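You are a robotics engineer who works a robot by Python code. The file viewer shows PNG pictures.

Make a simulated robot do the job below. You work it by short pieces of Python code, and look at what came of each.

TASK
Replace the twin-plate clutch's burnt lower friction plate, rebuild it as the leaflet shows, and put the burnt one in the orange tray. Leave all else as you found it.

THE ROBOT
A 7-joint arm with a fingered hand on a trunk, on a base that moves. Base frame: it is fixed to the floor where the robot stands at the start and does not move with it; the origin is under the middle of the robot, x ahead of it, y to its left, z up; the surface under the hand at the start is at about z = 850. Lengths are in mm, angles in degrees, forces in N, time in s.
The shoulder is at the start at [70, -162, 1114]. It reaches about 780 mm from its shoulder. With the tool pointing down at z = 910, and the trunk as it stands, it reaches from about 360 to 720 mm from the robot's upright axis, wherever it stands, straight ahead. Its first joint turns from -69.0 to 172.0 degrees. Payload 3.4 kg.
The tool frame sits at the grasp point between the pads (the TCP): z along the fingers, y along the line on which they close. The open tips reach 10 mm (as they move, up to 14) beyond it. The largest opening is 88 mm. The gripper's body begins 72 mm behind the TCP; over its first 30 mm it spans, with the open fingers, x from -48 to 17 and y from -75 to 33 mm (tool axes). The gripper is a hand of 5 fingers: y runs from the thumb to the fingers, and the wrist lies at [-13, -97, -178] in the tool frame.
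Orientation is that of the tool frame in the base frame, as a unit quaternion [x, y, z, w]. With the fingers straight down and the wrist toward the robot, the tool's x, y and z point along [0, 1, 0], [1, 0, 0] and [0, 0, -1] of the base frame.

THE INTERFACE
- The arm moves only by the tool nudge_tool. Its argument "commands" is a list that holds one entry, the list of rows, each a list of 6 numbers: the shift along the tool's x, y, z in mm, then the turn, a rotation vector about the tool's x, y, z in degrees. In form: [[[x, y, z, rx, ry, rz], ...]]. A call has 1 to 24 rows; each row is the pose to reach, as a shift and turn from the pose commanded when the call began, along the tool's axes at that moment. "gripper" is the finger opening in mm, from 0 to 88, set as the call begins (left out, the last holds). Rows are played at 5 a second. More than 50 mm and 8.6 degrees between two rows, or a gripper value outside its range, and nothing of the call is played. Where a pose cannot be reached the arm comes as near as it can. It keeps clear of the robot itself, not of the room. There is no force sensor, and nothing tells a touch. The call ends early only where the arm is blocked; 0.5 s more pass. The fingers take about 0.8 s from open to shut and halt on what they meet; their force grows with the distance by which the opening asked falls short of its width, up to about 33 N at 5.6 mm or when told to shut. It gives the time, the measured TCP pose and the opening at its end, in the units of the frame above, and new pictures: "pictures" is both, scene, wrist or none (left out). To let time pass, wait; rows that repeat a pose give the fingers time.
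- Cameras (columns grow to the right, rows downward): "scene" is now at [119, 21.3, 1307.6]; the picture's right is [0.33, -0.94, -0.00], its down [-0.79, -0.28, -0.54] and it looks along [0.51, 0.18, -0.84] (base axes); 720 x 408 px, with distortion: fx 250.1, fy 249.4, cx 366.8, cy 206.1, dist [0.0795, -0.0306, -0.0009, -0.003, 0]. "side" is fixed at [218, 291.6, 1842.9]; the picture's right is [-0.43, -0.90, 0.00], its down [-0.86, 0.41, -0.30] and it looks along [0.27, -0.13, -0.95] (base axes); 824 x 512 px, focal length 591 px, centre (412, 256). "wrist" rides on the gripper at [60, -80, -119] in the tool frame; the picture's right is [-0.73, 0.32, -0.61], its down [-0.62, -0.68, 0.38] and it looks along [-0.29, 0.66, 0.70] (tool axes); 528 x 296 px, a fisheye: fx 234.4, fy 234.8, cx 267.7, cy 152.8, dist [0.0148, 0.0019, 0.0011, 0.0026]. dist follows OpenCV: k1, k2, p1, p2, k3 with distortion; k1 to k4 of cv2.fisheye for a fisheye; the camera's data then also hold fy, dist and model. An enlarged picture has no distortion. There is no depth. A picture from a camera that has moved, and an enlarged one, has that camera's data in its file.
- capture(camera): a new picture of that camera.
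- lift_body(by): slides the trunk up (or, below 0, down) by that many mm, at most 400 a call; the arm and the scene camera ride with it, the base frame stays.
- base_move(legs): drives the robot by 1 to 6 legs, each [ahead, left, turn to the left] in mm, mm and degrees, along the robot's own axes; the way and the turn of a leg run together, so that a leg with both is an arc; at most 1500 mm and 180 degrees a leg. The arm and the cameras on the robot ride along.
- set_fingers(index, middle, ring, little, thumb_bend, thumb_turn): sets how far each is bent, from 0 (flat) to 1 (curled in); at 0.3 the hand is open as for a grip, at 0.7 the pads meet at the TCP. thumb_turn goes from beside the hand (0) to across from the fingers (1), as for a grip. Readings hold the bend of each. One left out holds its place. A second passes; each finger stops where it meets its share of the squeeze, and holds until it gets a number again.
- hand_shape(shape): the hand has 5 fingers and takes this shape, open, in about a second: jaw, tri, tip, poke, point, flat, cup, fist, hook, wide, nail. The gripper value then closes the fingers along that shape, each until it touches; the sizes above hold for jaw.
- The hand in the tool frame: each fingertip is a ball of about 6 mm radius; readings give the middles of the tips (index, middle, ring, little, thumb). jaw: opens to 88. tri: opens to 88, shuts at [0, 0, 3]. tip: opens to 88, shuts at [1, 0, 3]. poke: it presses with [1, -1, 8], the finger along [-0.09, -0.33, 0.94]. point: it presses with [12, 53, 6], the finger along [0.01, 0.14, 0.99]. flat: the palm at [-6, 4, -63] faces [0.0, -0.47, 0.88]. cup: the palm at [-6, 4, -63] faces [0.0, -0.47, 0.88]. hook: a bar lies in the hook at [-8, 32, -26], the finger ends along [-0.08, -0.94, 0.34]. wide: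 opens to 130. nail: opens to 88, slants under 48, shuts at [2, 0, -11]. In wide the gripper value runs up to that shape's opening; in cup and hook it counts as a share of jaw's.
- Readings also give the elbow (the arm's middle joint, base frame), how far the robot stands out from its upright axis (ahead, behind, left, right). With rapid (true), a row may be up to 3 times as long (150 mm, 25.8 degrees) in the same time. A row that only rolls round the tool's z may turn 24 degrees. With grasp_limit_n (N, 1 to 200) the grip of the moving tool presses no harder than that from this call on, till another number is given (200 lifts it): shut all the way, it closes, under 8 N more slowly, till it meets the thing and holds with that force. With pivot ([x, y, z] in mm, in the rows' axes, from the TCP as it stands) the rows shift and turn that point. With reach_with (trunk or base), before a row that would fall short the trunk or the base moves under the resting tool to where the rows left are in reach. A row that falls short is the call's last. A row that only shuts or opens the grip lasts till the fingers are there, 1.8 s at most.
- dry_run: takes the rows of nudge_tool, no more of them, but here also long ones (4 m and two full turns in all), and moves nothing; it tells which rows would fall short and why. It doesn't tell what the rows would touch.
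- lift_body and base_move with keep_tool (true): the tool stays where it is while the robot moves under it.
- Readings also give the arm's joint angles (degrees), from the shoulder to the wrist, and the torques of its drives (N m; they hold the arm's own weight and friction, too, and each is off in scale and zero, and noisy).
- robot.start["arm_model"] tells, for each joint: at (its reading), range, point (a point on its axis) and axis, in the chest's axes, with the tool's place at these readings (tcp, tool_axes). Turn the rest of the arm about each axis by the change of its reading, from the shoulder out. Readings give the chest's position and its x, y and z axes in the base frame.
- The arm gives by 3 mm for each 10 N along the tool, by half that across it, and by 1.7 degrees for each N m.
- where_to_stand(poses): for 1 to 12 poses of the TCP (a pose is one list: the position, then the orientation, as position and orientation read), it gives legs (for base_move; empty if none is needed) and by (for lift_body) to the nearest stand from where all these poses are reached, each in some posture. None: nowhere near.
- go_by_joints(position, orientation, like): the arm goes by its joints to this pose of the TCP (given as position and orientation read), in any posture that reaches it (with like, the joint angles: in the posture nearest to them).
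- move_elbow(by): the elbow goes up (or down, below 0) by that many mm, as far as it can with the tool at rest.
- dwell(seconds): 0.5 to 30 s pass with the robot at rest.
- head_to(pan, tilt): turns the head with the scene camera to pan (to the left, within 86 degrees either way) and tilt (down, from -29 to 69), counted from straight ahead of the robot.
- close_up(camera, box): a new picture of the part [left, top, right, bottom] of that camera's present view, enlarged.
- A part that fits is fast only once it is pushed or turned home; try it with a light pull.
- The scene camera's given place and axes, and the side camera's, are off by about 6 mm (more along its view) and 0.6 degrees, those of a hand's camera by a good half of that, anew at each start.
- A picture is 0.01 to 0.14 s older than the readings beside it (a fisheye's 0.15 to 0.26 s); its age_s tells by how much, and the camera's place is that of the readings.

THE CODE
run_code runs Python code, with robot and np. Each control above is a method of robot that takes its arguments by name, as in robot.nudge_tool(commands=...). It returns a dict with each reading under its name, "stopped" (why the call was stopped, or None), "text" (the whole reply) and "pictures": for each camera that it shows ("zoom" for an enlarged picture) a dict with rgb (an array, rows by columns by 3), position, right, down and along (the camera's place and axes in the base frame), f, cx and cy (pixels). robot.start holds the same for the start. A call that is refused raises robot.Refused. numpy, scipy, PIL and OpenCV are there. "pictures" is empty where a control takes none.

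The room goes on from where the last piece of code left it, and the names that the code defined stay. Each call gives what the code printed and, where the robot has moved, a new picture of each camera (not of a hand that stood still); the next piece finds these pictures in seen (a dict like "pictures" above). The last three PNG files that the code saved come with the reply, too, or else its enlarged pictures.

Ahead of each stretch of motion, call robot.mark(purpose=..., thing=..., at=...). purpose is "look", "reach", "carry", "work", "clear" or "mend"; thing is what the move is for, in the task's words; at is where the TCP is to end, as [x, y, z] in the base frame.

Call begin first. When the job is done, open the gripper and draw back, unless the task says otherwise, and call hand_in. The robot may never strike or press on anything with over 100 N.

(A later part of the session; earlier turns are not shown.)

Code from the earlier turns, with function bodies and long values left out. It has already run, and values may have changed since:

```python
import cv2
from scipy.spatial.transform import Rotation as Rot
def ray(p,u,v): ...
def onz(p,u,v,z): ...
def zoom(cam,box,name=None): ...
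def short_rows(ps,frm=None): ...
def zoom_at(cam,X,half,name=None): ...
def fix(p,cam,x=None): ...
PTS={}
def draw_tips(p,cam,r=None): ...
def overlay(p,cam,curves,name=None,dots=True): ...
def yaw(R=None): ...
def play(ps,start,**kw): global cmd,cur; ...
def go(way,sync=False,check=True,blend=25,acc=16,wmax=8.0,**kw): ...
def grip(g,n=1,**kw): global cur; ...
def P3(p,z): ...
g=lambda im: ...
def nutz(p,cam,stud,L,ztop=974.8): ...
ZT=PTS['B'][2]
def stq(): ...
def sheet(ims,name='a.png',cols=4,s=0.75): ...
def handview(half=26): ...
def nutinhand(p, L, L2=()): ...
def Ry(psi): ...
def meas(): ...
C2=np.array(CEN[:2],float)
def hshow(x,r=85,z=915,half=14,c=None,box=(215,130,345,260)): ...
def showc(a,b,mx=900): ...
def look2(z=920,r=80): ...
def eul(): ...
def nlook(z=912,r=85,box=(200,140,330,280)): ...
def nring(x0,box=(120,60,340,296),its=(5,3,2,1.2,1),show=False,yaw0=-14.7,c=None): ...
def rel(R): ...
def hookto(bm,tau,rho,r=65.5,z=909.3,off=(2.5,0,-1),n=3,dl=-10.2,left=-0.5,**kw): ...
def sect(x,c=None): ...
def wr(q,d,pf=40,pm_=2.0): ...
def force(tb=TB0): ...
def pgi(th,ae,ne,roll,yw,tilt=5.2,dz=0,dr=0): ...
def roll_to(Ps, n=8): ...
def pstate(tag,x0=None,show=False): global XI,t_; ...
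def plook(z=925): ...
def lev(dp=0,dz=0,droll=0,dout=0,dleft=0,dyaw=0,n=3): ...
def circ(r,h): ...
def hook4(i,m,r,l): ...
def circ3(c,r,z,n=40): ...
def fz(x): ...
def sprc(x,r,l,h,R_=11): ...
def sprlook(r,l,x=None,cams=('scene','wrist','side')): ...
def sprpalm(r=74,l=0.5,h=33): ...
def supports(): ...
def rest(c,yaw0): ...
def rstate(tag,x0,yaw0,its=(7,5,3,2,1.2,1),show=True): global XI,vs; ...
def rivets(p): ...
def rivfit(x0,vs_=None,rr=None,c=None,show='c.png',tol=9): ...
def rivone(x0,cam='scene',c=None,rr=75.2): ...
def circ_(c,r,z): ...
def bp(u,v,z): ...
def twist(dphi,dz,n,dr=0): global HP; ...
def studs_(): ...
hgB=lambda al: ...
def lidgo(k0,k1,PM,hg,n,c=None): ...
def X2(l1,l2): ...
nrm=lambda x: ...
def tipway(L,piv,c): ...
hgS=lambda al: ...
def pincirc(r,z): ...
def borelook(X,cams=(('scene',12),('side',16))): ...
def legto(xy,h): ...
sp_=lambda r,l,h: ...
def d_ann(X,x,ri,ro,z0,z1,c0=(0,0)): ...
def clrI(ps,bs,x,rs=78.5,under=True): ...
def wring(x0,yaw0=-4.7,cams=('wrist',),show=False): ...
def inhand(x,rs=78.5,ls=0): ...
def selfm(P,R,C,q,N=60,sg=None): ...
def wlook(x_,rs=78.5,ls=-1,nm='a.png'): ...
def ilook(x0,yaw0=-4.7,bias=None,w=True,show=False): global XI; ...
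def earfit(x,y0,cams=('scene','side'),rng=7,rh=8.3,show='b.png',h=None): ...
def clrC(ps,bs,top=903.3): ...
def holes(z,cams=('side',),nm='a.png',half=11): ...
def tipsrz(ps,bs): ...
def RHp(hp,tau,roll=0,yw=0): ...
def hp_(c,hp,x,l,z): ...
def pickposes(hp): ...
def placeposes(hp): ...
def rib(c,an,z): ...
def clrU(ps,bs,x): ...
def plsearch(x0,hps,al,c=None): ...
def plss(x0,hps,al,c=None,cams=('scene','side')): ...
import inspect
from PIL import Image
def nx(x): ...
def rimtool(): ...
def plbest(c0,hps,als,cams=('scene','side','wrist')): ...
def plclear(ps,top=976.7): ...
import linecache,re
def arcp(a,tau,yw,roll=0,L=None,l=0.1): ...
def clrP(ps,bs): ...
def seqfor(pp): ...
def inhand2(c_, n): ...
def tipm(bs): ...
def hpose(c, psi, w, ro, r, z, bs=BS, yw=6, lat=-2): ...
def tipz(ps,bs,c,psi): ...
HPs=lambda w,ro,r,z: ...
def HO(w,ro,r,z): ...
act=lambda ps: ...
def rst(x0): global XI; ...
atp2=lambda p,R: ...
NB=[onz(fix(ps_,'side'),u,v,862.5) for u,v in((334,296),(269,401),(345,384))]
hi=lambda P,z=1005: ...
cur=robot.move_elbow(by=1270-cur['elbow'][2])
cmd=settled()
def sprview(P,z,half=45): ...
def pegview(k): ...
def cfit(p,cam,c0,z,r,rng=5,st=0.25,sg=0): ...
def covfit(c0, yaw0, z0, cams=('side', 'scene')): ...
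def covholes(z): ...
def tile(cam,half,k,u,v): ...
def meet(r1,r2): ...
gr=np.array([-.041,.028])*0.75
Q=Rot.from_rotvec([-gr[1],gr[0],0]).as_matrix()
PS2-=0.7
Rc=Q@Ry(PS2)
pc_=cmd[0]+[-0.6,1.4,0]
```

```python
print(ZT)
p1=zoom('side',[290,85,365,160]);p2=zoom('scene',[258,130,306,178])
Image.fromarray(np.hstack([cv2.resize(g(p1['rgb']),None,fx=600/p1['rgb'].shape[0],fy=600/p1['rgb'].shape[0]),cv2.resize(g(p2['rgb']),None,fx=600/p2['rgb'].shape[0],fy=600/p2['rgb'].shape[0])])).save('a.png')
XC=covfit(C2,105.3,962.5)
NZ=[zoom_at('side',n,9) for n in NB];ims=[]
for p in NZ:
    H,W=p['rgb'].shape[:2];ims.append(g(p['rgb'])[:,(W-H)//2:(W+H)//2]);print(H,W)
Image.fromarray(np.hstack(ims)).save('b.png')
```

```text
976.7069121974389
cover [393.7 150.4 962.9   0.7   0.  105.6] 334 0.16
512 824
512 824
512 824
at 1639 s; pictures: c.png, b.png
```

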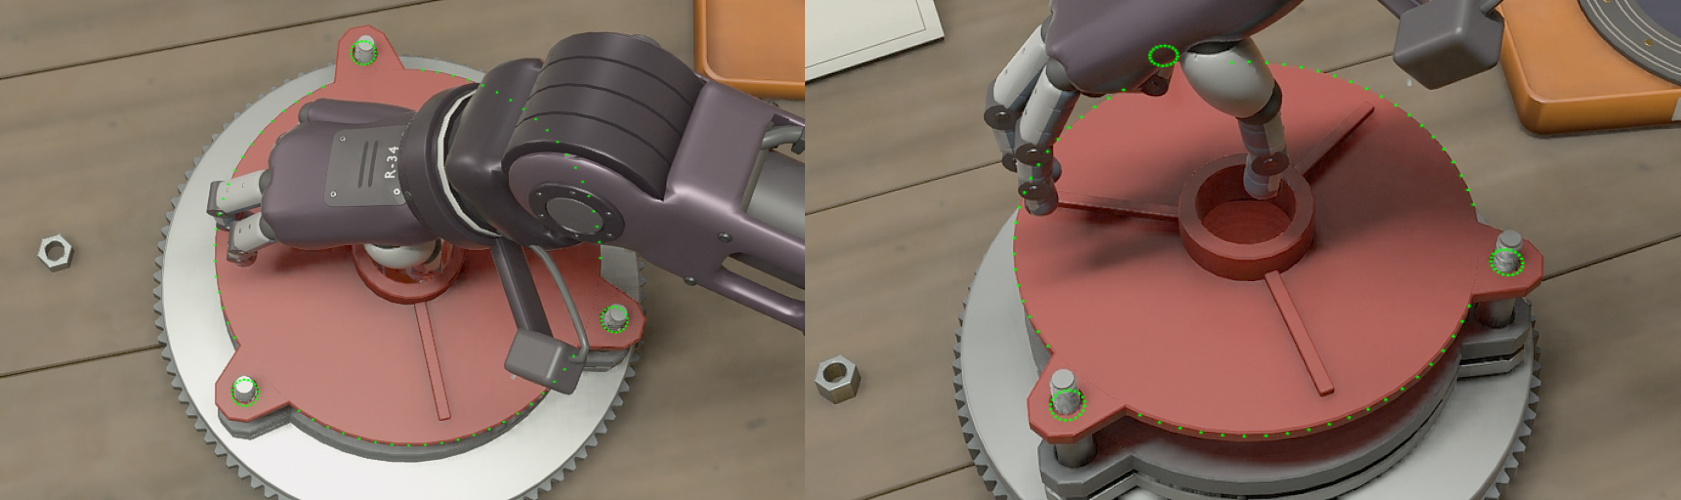

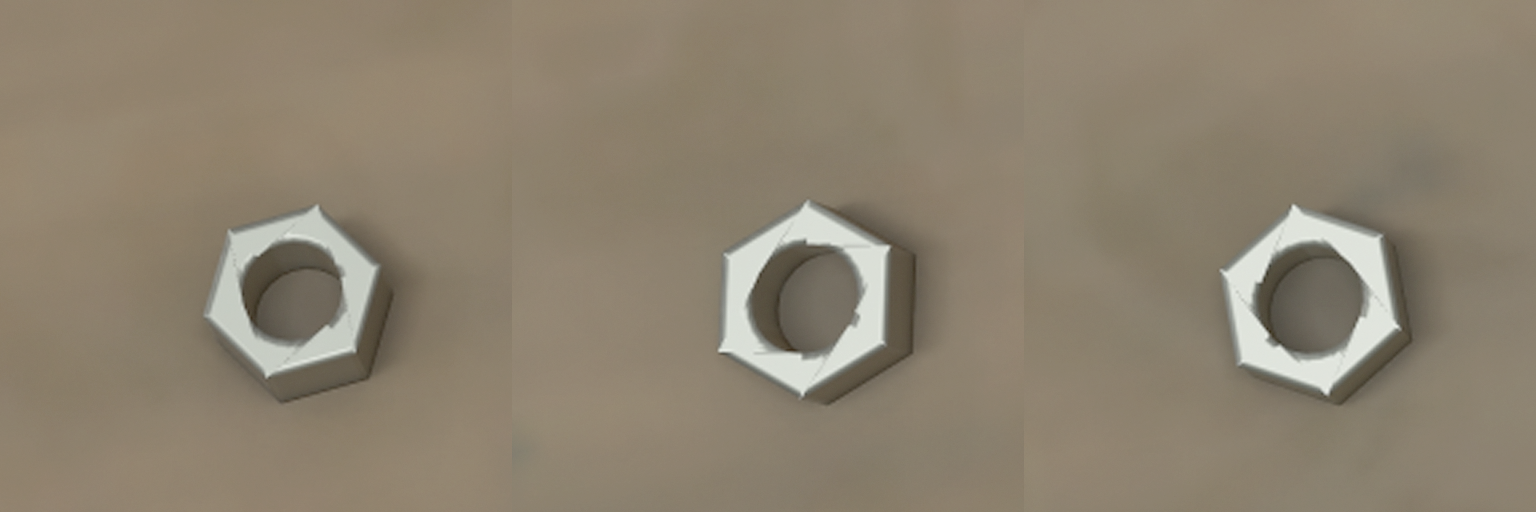

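```python
CL=[[(318,207),(379,266),(355,350),(268,377),(205,317),(230,232)],[(808,201),(889,246),(885,344),(802,397),(721,351),(726,255)],[(1294,206),(1382,237),(1399,327),(1327,393),(1240,364),(1221,271)]]
NUT=[]
for i,(p,L) in enumerate(zip(NZ,CL)):
    q_=fix(p,'side');P_=np.array([onz(q_,u-512*i+156,v,862.5)[:2] for u,v in L]);m=P_.mean(0);an=np.arctan2(*(P_-m).T[::-1])
    fl=(np.degrees(np.angle(np.exp(6j*an).mean()))/6+30)%60;NUT.append((m,fl));print(m.round(1),round(fl,1),np.hypot(*(P_-m).T).mean().round(1))
Image.fromarray(g(p1['rgb'])).save('a.png');Image.fromarray(g(p2['rgb'])).save('b.png')
for k,rg in(('A',(-95,111)),('B',(-60,150)),('C',(-60,150))):
    print(k,[a for a in range(rg[0],rg[1],10) if not short_rows([(P3(PTS[k],1010),Ry(40)),(P3(PTS[k],975),Ry(a))],cmd)[0]])
```

```text
[497.4 307.9] 51.0 9.6
[381.7 472.3] 6.8 9.6
[353.4 351.2] 16.8 9.6
A [-95, -85, -75, -65, -55, -45, -35, -25, -15, -5, 5, 15, 25, 35, 45, 55, 65, 75, 85, 95]
B [-60, -50, -40, -30, -20, -10, 0, 10, 20, 30, 40, 50, 60, 70, 80, 90, 100, 110, 120, 130, 140]
C [-60, -50, -40, -30, -20, -10, 0, 10, 20, 30, 40, 50, 60, 70, 80, 90, 100, 110, 120, 130, 140]
at 1639 s; pictures: scene, wrist, side, a.png, b.png
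```

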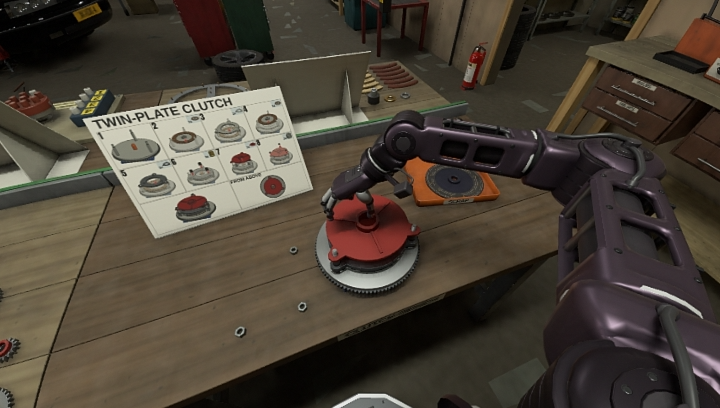

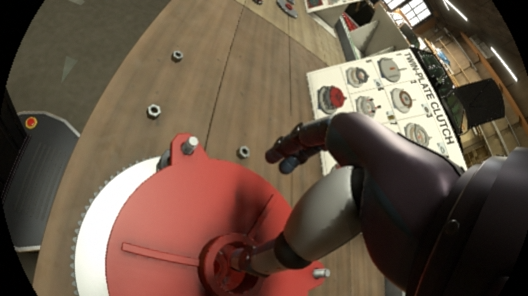

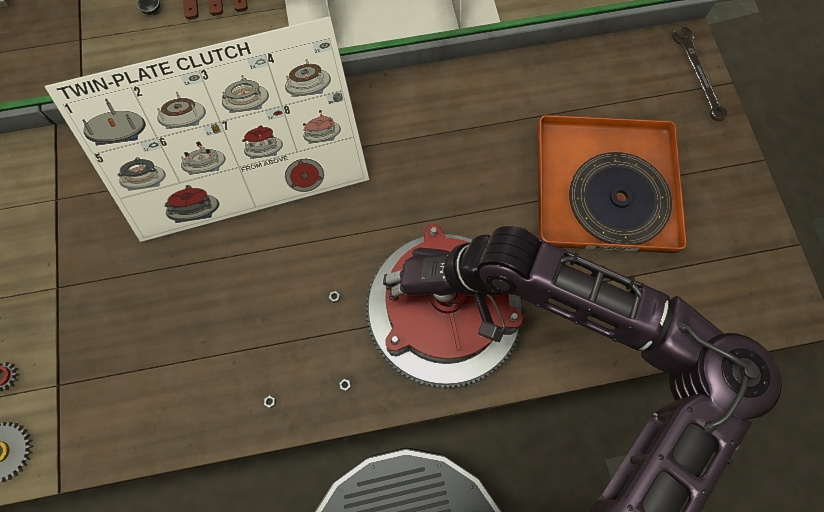

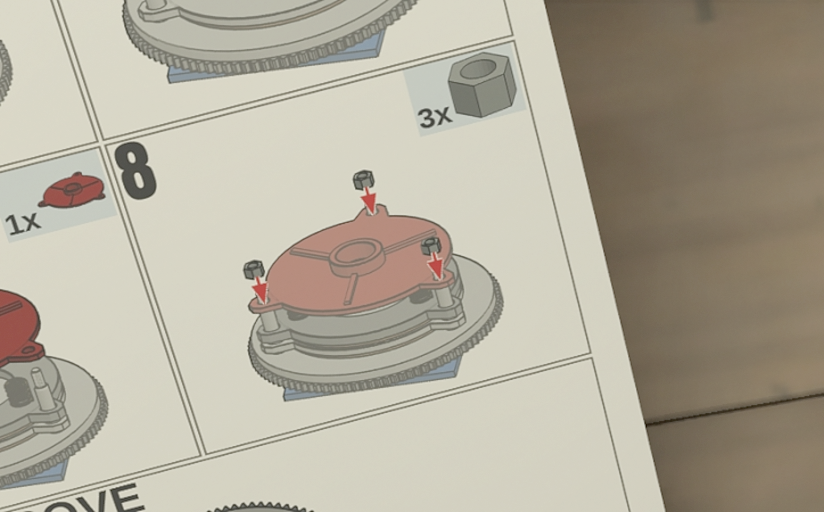

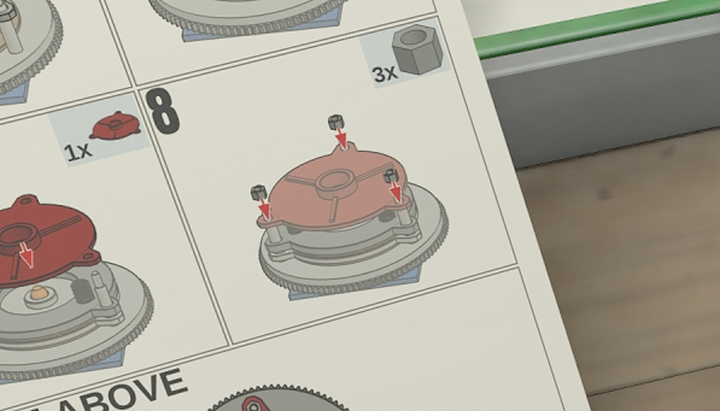

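```python
m,fl=NUT[0];psn=fl-60
robot.mark(purpose='reach',thing='first cover nut',at=[float(m[0]),float(m[1]),862.])
ok=go([(P3(m+[-12,-15],1005),Ry(psn+12),40,35),(P3(m,915),Ry(psn),30,10),(P3(m,884),Ry(psn),12)],gripper=30,acc=12)
def nutview(m,z=862.5,nm='a.png'):
    w=zoom_at('wrist',P3(m,z),30);w_=dict(w,rgb=g(w['rgb']));w_['rgb']=draw_tips(w_,'wrist');overlay(w_,'wrist',[circ3(m,9.7,z),circ3(m,5.5,z)],nm);print(meas()[0]-cmd[0]);return w
w=nutview(m)
```

```text
t 1642.3 tcp [497.05 306.9  884.22] yaw -8.8 tilt [-0.12  0.  ] err [-0.31 -0.99  0.22] (end [-2.66 -0.29 -0.8 ] ) gap 28.6 q [78.0, 21.6, -104.9, 98.5, 36.6, -68.4, 89.5] tq [12.43, -1.4, 5.79, 0.08, -0.27, -0.02, -0.04]
[-1.48 -0.64 -0.29]
at 1642 s; pictures: scene, wrist, side, a.png
```

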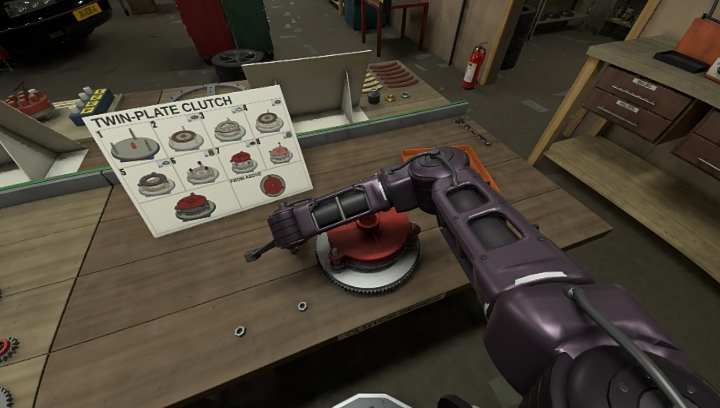

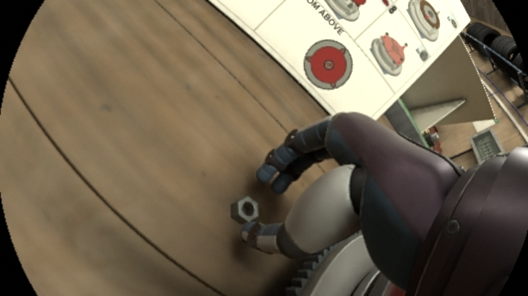

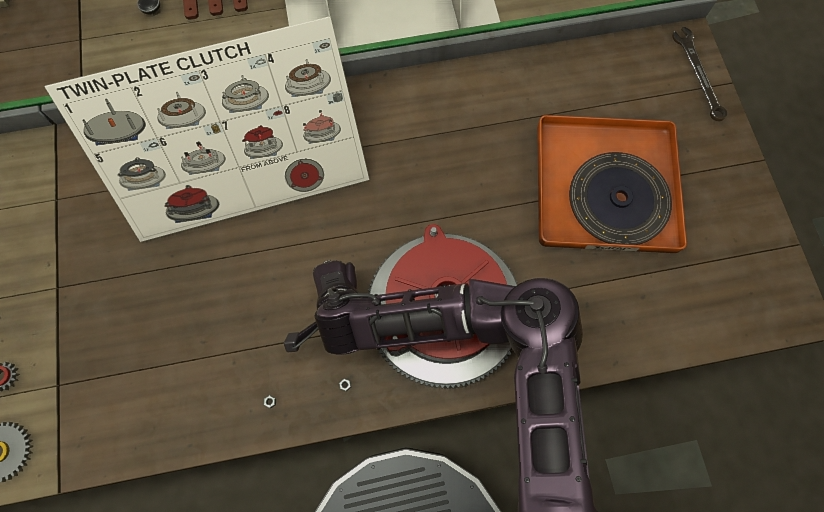

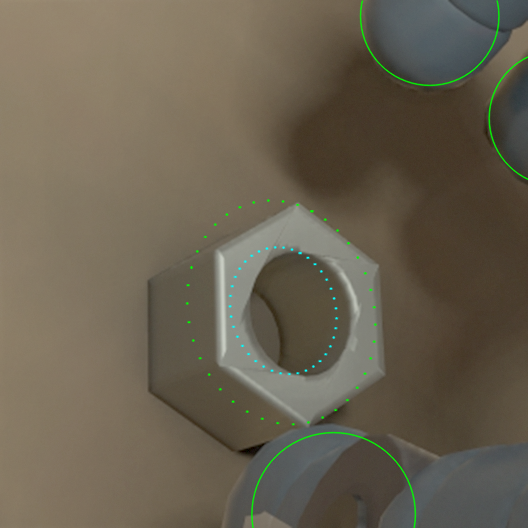

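```python
def nutxy(w,L,z=862.5):
    q_=fix(w,'wrist');P_=np.array([onz(q_,u,v,z)[:2] for u,v in L]);m=P_.mean(0);an=np.arctan2(*(P_-m).T[::-1])
    fl=(np.degrees(np.angle(np.exp(6j*an).mean()))/6+30)%60;print(m.round(1),round(fl,1),np.hypot(*(P_-m).T).mean().round(2));return m,fl
m2,fl2=nutxy(w,[(298,204),(377,266),(384,373),(308,424),(219,362),(217,251)]);er=meas()[0]-cmd[0]
m3=0.7*m2+0.3*m
ok=go([(P3(m3,862.0)-er*[0.7,0.7,0.5],Ry(psn),7)])
grip(9,2,grasp_limit_n=8)
a0=handview()
robot.mark(purpose='carry',thing='first cover nut (onto the far stud)',at=[float(PTS['A'][0]),float(PTS['A'][1]),977.])
ok=go([(cmd[0]+[0,0,30],Ry(psn),12,10),(P3(m3+[5,-15],1015),Ry(30),38,40),(P3(PTS['A'],1020),Ry(92),32,12),(P3(PTS['A'],996),Ry(95),10)],acc=9)
def studview(k,zs=984,cams=('scene',)):
    w=zoom_at('wrist',P3(PTS[k],zs),30);w_=dict(w,rgb=g(w['rgb']));overlay(w_,'wrist',[circ3(PTS[k],4.2,976.7),circ3(PTS[k],9.7,meas()[0][2]+0.5)],'a.png')
    out=[w]
    for cam,nm in zip(cams,('b.png','c.png')):
        c=zoom_at(cam,P3(PTS[k],zs),9 if cam=='scene' else 13);overlay(dict(c,rgb=g(c['rgb'])),cam,[circ3(PTS[k],4.2,976.7),circ3(PTS[k],9.7,meas()[0][2]+0.5)],nm);out.append(c)
    print(meas()[0]-cmd[0],cur['fingertips']);return out
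w,c,s_=studview('A',cams=('scene','side'))
```

```text
[497.9 306.1] 50.3 9.7
t 1643.5 tcp [498.26 307.08 860.97] yaw -9.1 tilt [-0.21  0.05] err [-0.52  0.01 -1.18] (end [-2.08  0.83 -2.14] ) gap 28.6 q [75.4, 20.4, -106.4, 95.1, 34.1, -65.8, 90.6] tq [13.14, -0.35, 5.51, 0.52, -0.34, -0.12, -0.01]
t 1645.1 tcp [498.35 306.93 861.29] yaw -9.1 tilt [-0.19  0.04] err [-0.43 -0.14 -0.85] (end [-1.98  0.63 -1.74] ) gap 13.3 q [75.5, 20.4, -106.4, 95.1, 34.1, -65.9, 90.6] tq [12.8, -0.89, 5.45, 0.4, -0.34, 0.0, -0.01]
tips [[7.1, 8.7, 2.6], [-7.5, 10.8, 3.4], [-21.0, -6.5, -50.4], [-29.9, -7.0, -56.4], [0.3, -12.6, 2.5]]
t 1649.8 tcp [495.82 123.76 997.45] yaw 94.8 tilt [-0.13  0.  ] err [-0.03  0.78  1.45] (end [-2.75  1.42 -0.3 ] ) gap 12.6 q [95.9, 29.6, -118.6, 47.9, 149.0, -80.3, -102.2] tq [14.79, -0.53, 4.27, -1.36, 0.46, -0.09, 0.0]
[-1.39  1.1   0.58] [[7.8, 6.9, 3.6], [-7.5, 10.8, 3.4], [-20.9, -3.9, -55.1], [-31.1, -4.5, -58.9], [-1.5, -12.7, 2.2]]
at 1650 s; pictures: scene, wrist, side, a.png, b.png, c.png
```

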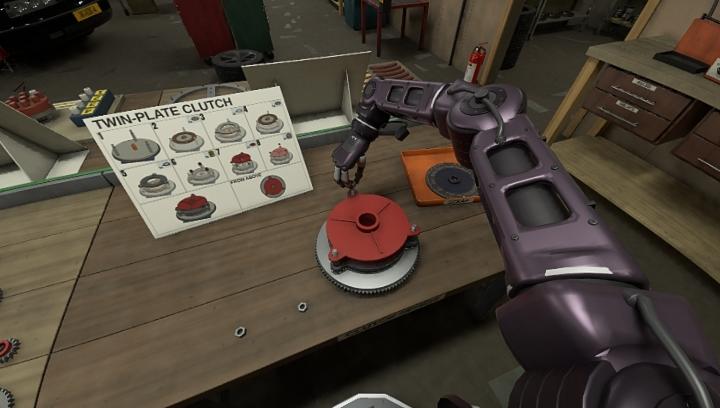

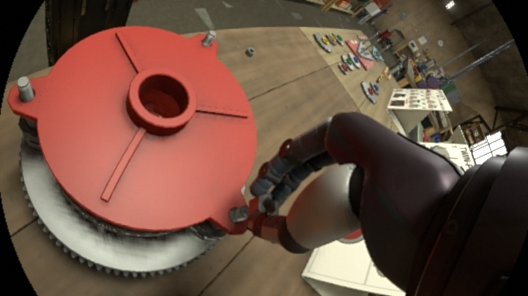

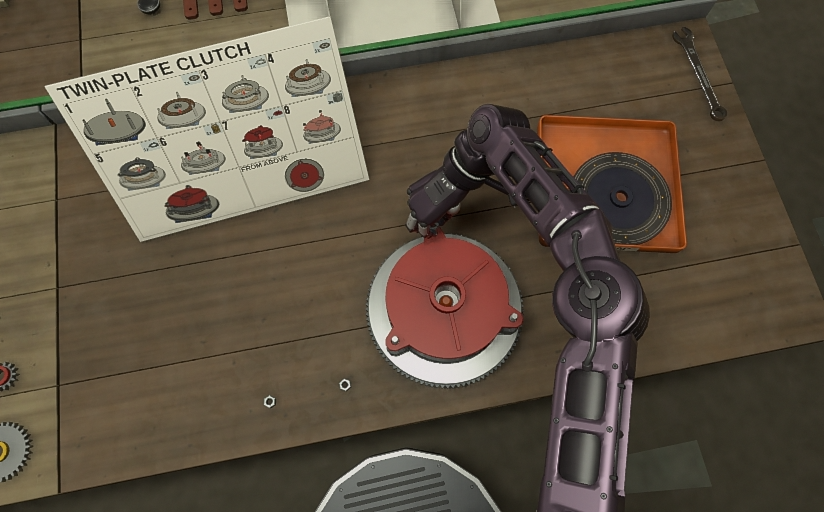

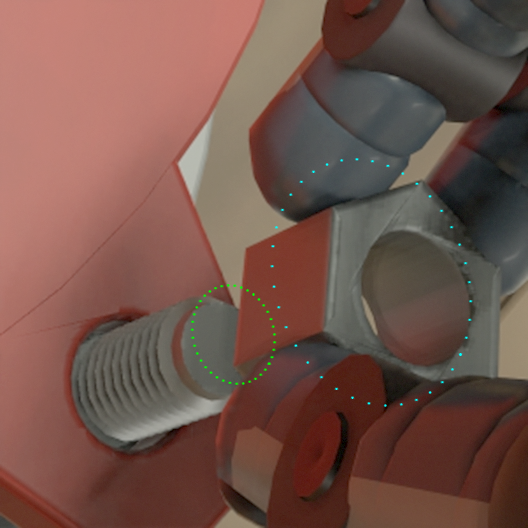

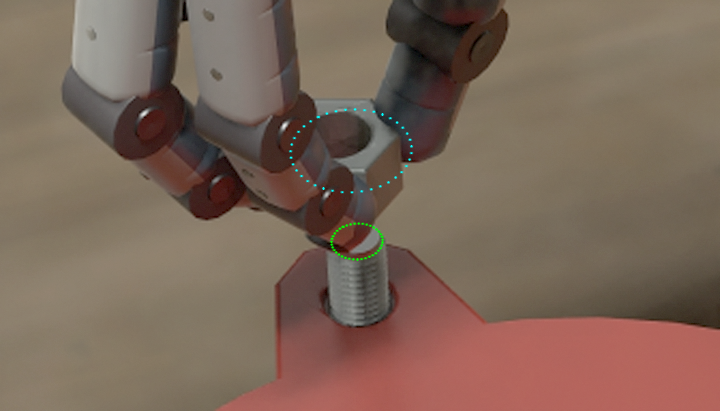

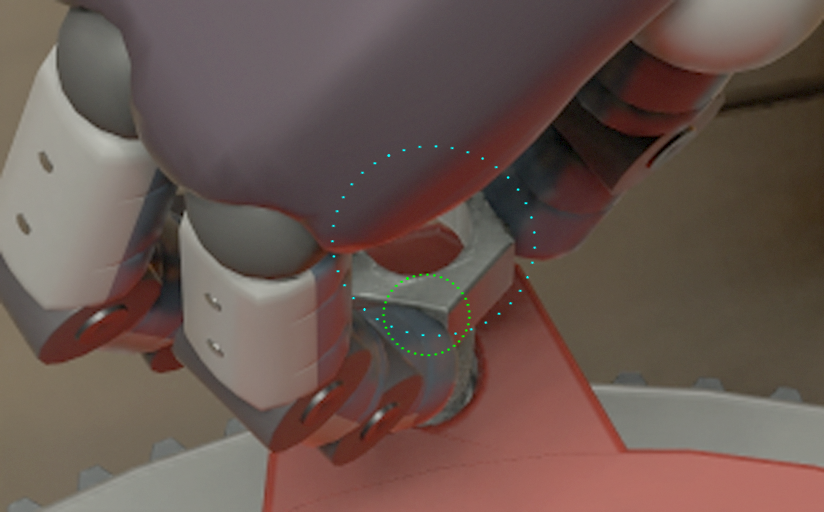

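```python
rs,rc,rw=ray(fix(s_,'side'),414,224),ray(fix(c,'scene'),339,132),ray(fix(w,'wrist'),416,297)
X=meet(rs,rc);print('nut top (side+scene)',(X-PTS['A']).round(1),'(scene+wrist)',(meet(rc,rw)-PTS['A']).round(1))
print('stud (scene+wrist)',(meet(ray(fix(c,'scene'),358,241),ray(fix(w,'wrist'),225,347))-PTS['A']).round(1))
print('stud wrist',(onz(fix(w,'wrist'),225,347,976.7)-PTS['A']).round(1),'scene',(onz(fix(c,'scene'),358,241,976.7)-PTS['A']).round(1))
print(nutinhand(w,[(331,209),(421,182),(499,268),(325,332)],[(247,248),(236,366)]),meas()[0]-PTS['A'])
```

```text
nut top (side+scene) [ 0.8  1.6 24.5] (scene+wrist) [ 3.1  0.1 22. ]
stud (scene+wrist) [ 0.5 -0.8 -1.1]
stud wrist [-0.1 -1.5 -0. ] scene [-0.1 -0.2 -0. ]
(array([-3.68, -0.3 , -0.11, 11.04]), np.float64(0.2553498185059704)) [-1.39  1.1  19.86]
at 1650 s; pictures: none, as the robot has not moved
```

```python
pa_=cmd[0]+[-2.0,-1.4,0]
ok=go([(pa_+[0,0,-6],cmd[1],3,1),(pa_+[0,0,-13],cmd[1],2)],acc=2.5)
w,c,s_=studview('A',zs=978,cams=('scene','side'))
```

```text
t 1651.4 tcp [493.84 121.67 983.97] yaw 94.8 tilt [-0.09 -0.01] err [-0.01  0.08  0.97] (end [-0.55  0.12 -0.3 ] ) gap 12.6 q [94.2, 29.8, -118.1, 47.4, 148.4, -79.7, -103.1] tq [14.36, -1.0, 4.24, -1.92, 0.35, -0.1, -0.06]
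[-0.28  0.1   0.33] [[7.8, 6.9, 3.6], [-7.5, 10.8, 3.4], [-20.9, -3.9, -55.1], [-31.1, -4.5, -58.9], [-1.5, -12.7, 2.2]]
at 1651 s; pictures: scene, wrist, side, a.png, b.png, c.png
```

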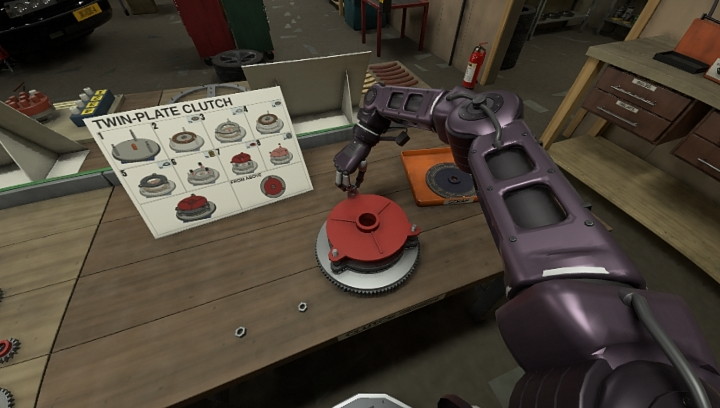

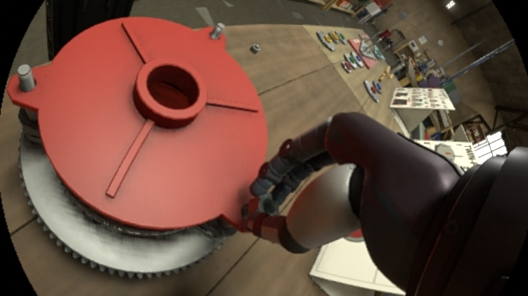

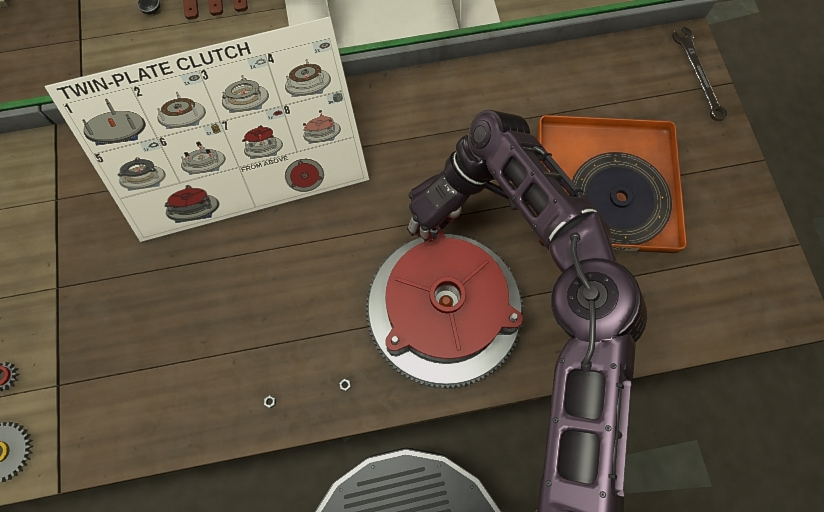

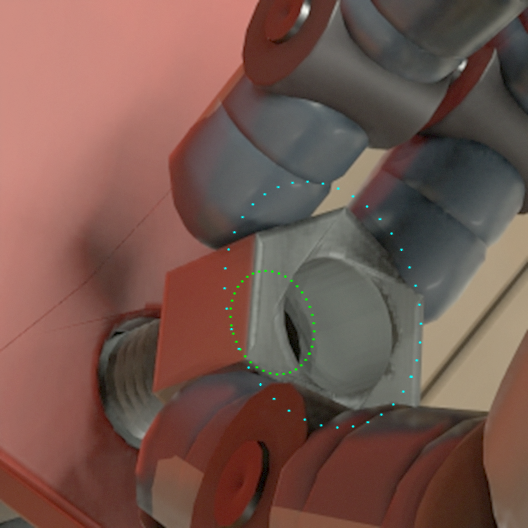

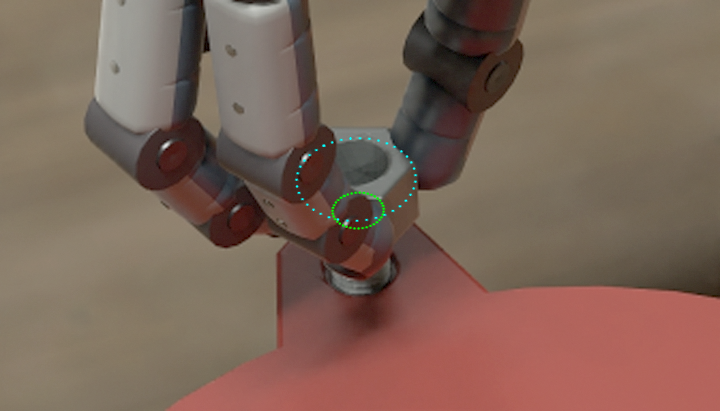

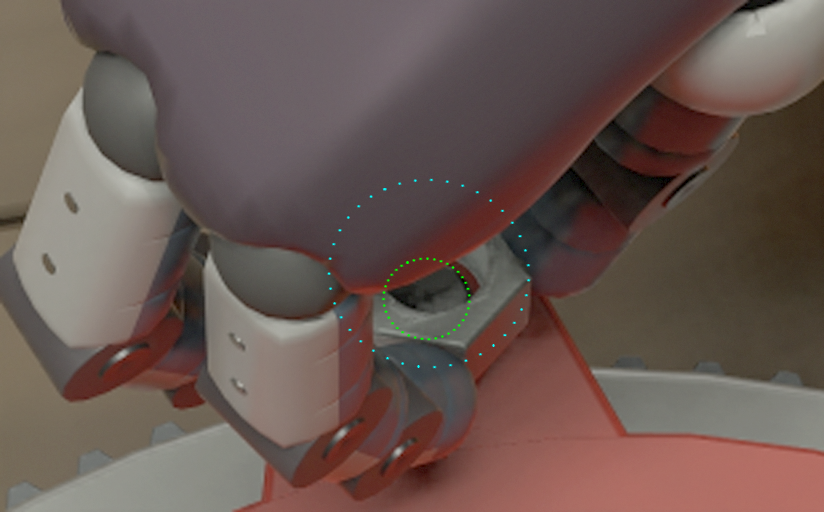

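```python
ok=go([(cmd[0]+[0,0,-8.3],cmd[1],2.2)],acc=2.5)
w,c,s_=studview('A',zs=975,cams=('scene','side'))
```

```text
t 1652.4 tcp [492.67 123.5  976.78] yaw 94.8 tilt [-0.08  0.06] err [-1.17  1.92  2.08] (end [-1.95  0.82 -0.4 ] ) gap 12.2 q [93.1, 29.5, -117.7, 46.8, 148.0, -79.2, -103.5] tq [13.39, -0.7, 4.14, -1.46, 0.32, 0.14, -0.08]
[-1.56  1.37  0.84] [[7.8, 6.9, 3.6], [-7.0, 11.6, 3.0], [-20.9, -3.9, -55.1], [-31.1, -4.5, -58.9], [0.0, -12.9, 2.0]]
at 1652 s; pictures: scene, wrist, side, a.png, b.png, c.png
```

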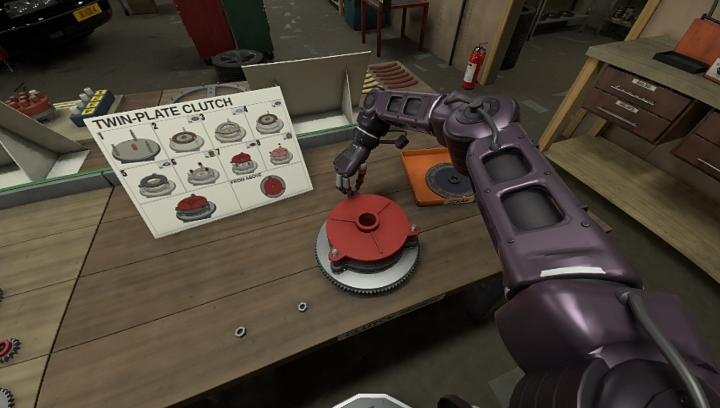

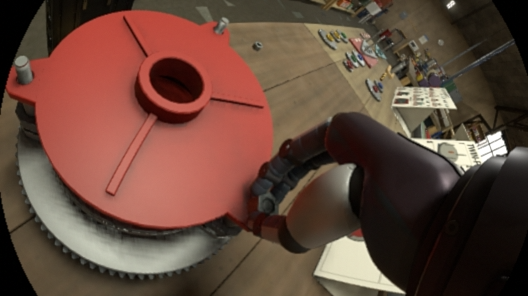

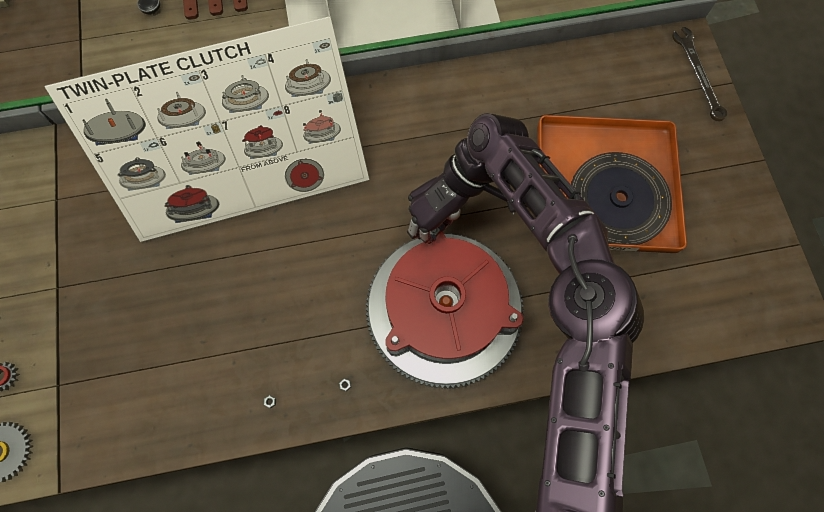

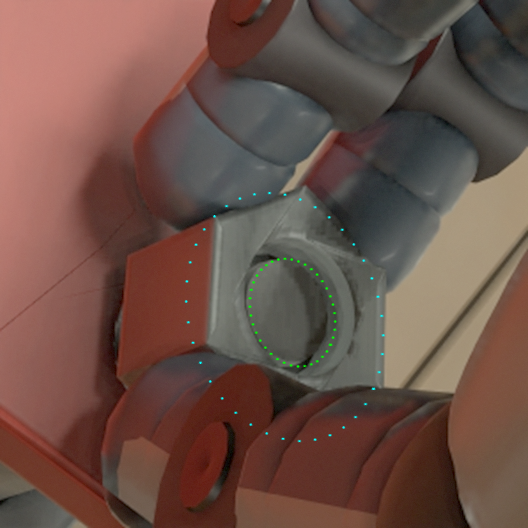

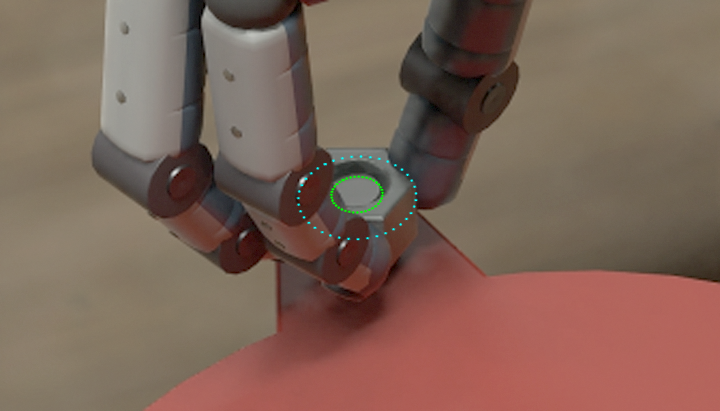

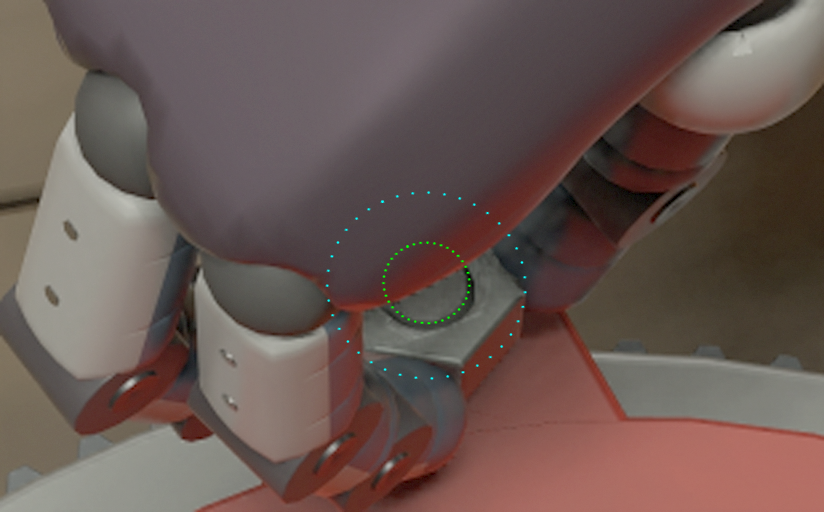

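```python
robot.mark(purpose='work',thing='first cover nut',at=[float(PTS['A'][0]),float(PTS['A'][1]),972.])
def twist(to,P,step=13,hold=0,**kw):
    y0=yaw(cmd[1]);y0=y0+360 if y0<-140 else y0
    d=to-y0;n=max(2,int(np.ceil(abs(d)/step))+1);w_=np.r_[0.5,np.ones(n-2),0.5];s=np.r_[np.zeros(hold),np.cumsum(w_)/w_.sum()]
    ps=[(cmd[0]+(np.array(P)-cmd[0])*a,Ry(y0+d*a)) for a in s]
    sh,t=short_rows(ps,cmd)
    if sh: print('DRY',t);raise RuntimeError('unreachable')
    if not play(ps,cmd,**kw): raise RuntimeError('stopped')
    print(cur['time'],stq())
def nutpic(k,z):
    w=zoom_at('wrist',P3(PTS[k],z),20);return w
CA=np.array(PTS['A'][:2])+[0.4,-0.7]
twist(-85,P3(CA,975.0));b0=nutpic('A',976)
twist(95,P3(CA,975.6),step=22,hold=1,gripper=26);a1=nutpic('A',976)
c=zoom_at('scene',P3(PTS['A'],972),7)
Image.fromarray(np.hstack([g(b0['rgb']),g(a1['rgb'])])).save('a.png');Image.fromarray(g(c['rgb'])).save('b.png')
```

```text
1655.8 yaw -85 err [ 0.43  0.18 -0.69] gap 12.8 tips [[6.6, 9.3, 4.1], [-8.3, 10.2, 3.5], [1.2, -13.0, 1.3]]
1659.4 yaw 95 err [-0.82  0.98 -0.07] gap 27.9 tips [[8.1, 19.4, 2.8], [-8.7, 19.0, 2.5], [-0.6, -19.6, 2.1]]
at 1659 s; pictures: scene, wrist, side, a.png, b.png
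```

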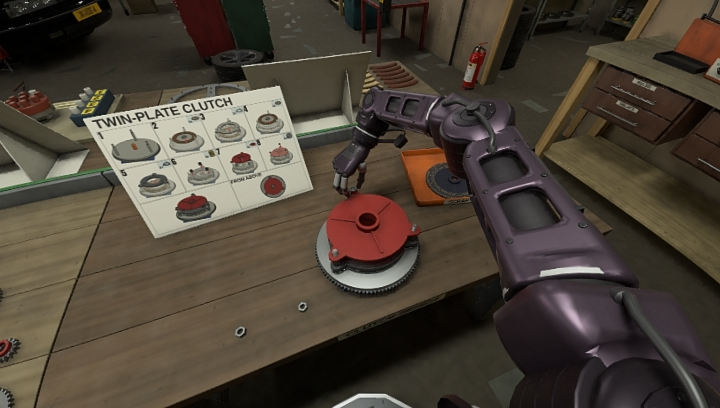

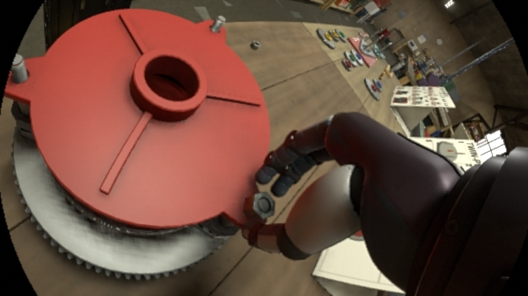

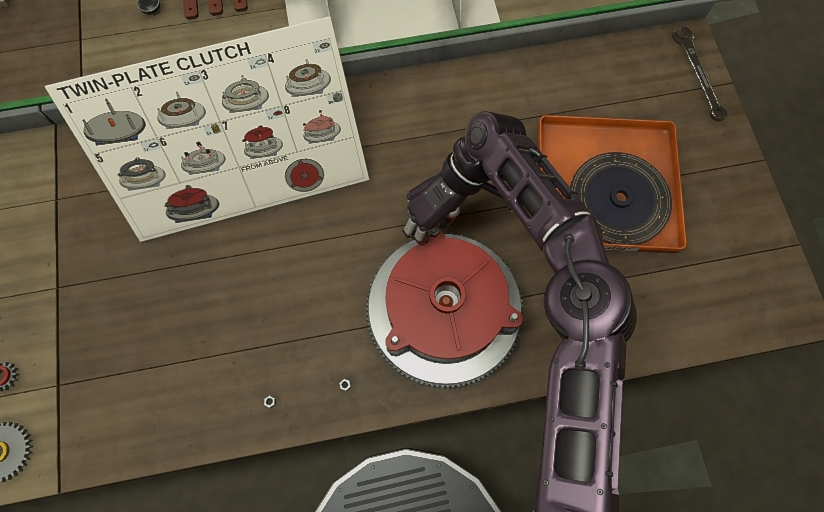

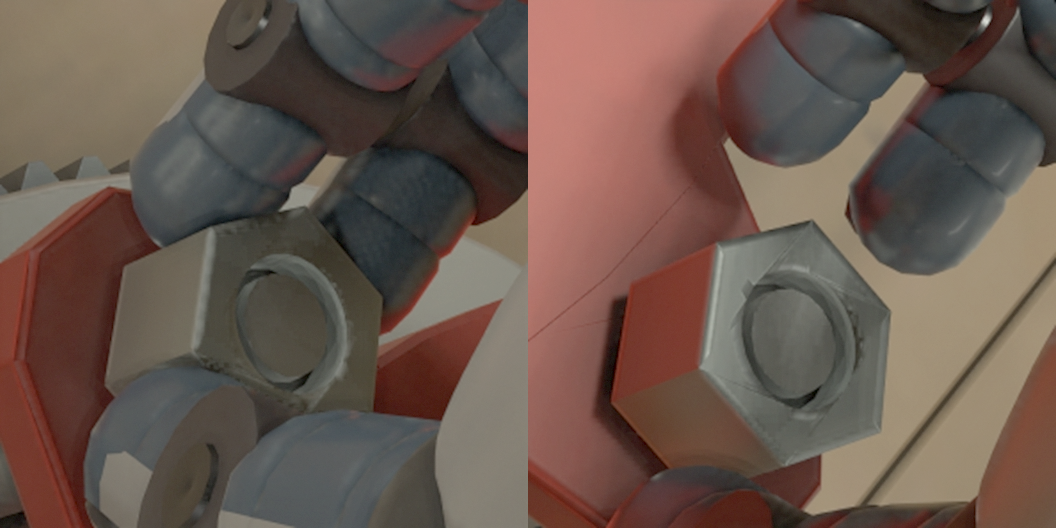

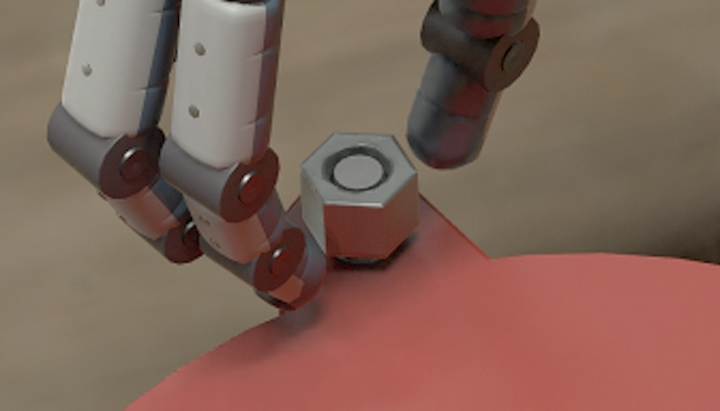

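```python
print(nutz(a1,'wrist',(262,342),[(u-528,v) for u,v in[(719,244),(812,221),(889,312),(881,428),(700,370)]],ZT))
print(nutz(c,'scene',(359,173),[(332,132),(391,135),(418,172),(383,208),(324,204),(301,167)],ZT))
def stroke(Cc,zt,hi,lo,G=9.5,lim=8,back=True,drop=0.62):
    twist(lo,P3(Cc,zt-2-drop),hold=2,step=13,gripper=G,grasp_limit_n=lim);b=handview()
    if back: twist(hi,P3(Cc,zt-2-drop),hold=1,step=22,gripper=26)
    return b
zt=977.6;ims=[]
for i in range(2):
    b=stroke(CA,zt,95,-85);zt-=.62;ims.append(g(b['rgb']))
a1=nutpic('A',976);c=zoom_at('scene',P3(PTS['A'],972),7)
sheet(ims+[g(a1['rgb'])],cols=3,s=1);Image.fromarray(g(c['rgb'])).save('b.png')
```

```text
{'c': array([494.68, 120.26]), 'z': np.float64(977.95), 'flat': np.float64(21.8), 'R': np.float64(9.59), 'err': np.float64(0.17)}
{'c': array([496.61, 122.28]), 'z': np.float64(977.53), 'flat': np.float64(21.5), 'R': np.float64(9.76), 'err': np.float64(0.36)}
1664.2 yaw -85 err [ 0.61 -0.44  0.36] gap 11.9 tips [[7.2, 8.9, 2.7], [-7.9, 10.8, 3.7], [0.8, -12.6, 2.0]]
1667.8 yaw 95 err [0.26 1.17 0.21] gap 27.4 tips [[8.4, 19.6, 2.5], [-7.5, 19.3, 2.7], [0.4, -20.2, 1.8]]
1672.5 yaw -85 err [-0.43 -0.18 -0.35] gap 12.2 tips [[7.0, 8.8, 2.9], [-8.3, 10.7, 2.9], [1.5, -12.8, 2.8]]
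1676.1 yaw 95 err [ 0.61  1.78 -0.42] gap 27.7 tips [[7.6, 19.0, 2.8], [-8.2, 19.0, 4.1], [-0.3, -19.7, 1.8]]
at 1676 s; pictures: scene, wrist, side, a.png, b.png
```

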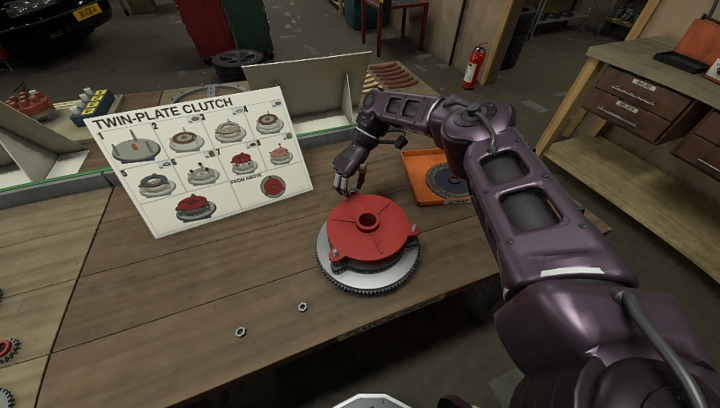

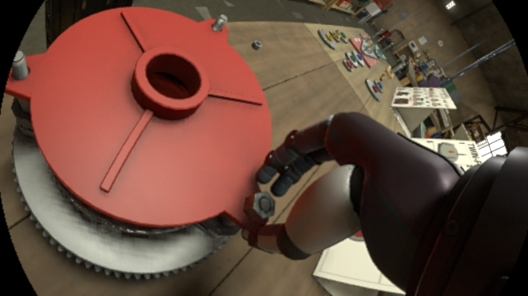

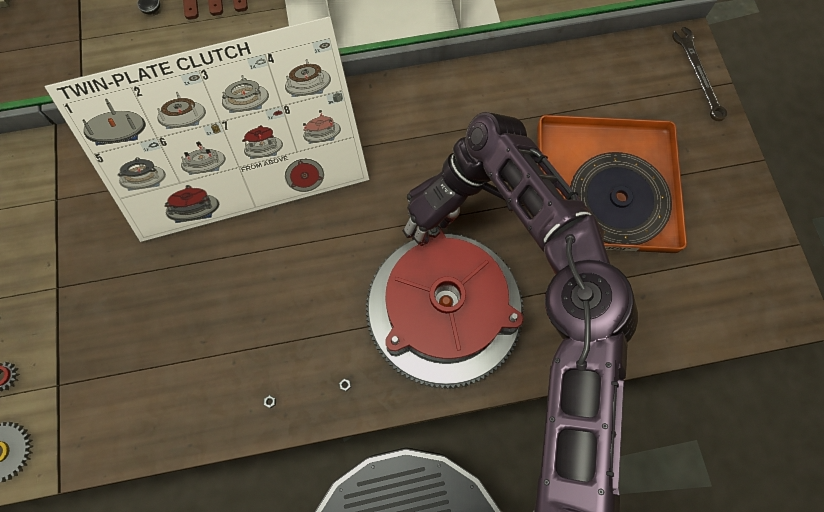

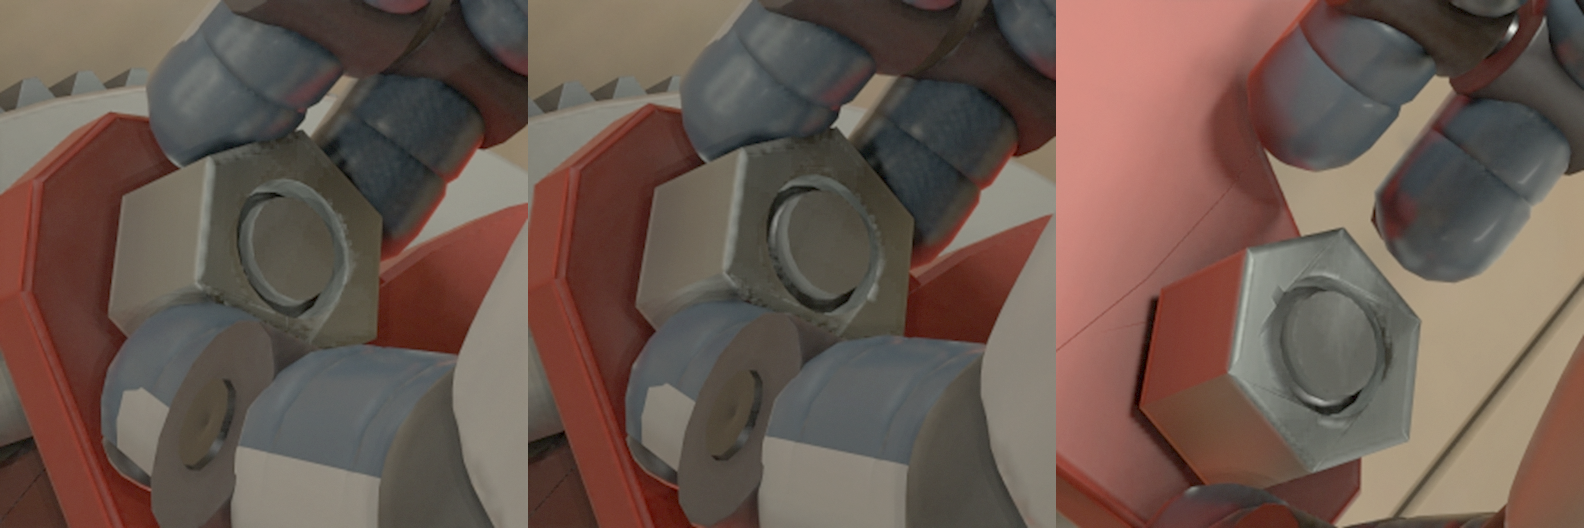

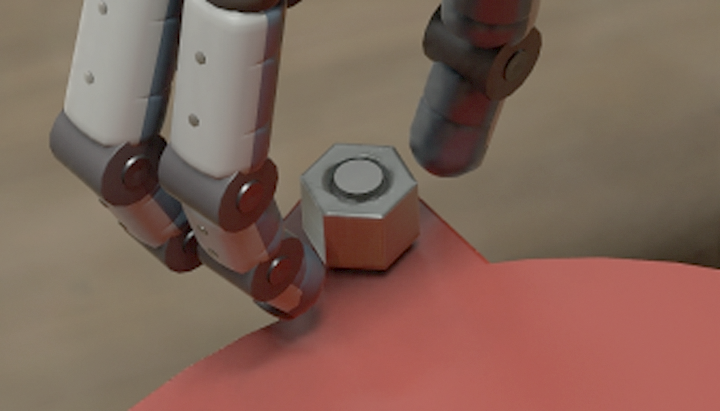

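```python
print(nutz(c,'scene',(358,176),[(334,144),(393,147),(418,183),(383,218),(324,214),(301,178)],ZT))
ims=[]
for i in range(3):
    b=stroke(CA,zt,95,-85);zt-=.62;ims.append(g(b['rgb']))
a1=nutpic('A',975);c=zoom_at('scene',P3(PTS['A'],972),7)
sheet(ims+[g(a1['rgb'])],cols=4,s=.8);Image.fromarray(g(c['rgb'])).save('b.png');print(zt)
```

```text
{'c': array([496.92, 122.33]), 'z': np.float64(975.67), 'flat': np.float64(20.8), 'R': np.float64(9.66), 'err': np.float64(0.2)}
1680.8 yaw -85 err [-0.26  0.01 -0.01] gap 14.3 tips [[7.1, 10.8, 3.3], [-7.5, 11.5, 3.6], [0.8, -12.8, 1.6]]
1684.6 yaw 95 err [-1.24  1.   -0.83] gap 23.8 tips [[7.0, 19.6, 3.1], [-6.8, 18.7, 3.4], [-0.2, -20.4, 3.0]]
1689.0 yaw -85 err [-1.73  2.18 -0.21] gap 11.4 tips [[7.0, 11.0, 3.2], [-7.6, 12.3, 2.9], [0.6, -11.1, 3.5]]
1692.5 yaw 95 err [-1.43  1.69  1.42] gap 25.9 tips [[7.5, 19.2, 2.8], [-8.2, 18.7, 3.3], [-0.2, -20.0, 3.4]]
1696.9 yaw -85 err [1.02 0.61 0.1 ] gap 13.6 tips [[6.6, 10.5, 1.9], [-6.5, 12.0, 2.6], [-0.1, -11.3, 1.7]]
1700.7 yaw 95 err [ 0.49 -1.44 -0.54] gap 27.0 tips [[7.8, 19.0, 2.8], [-7.6, 18.9, 3.8], [-0.3, -19.8, 2.1]]
974.5
at 1701 s; pictures: scene, wrist, side, a.png, b.png
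```

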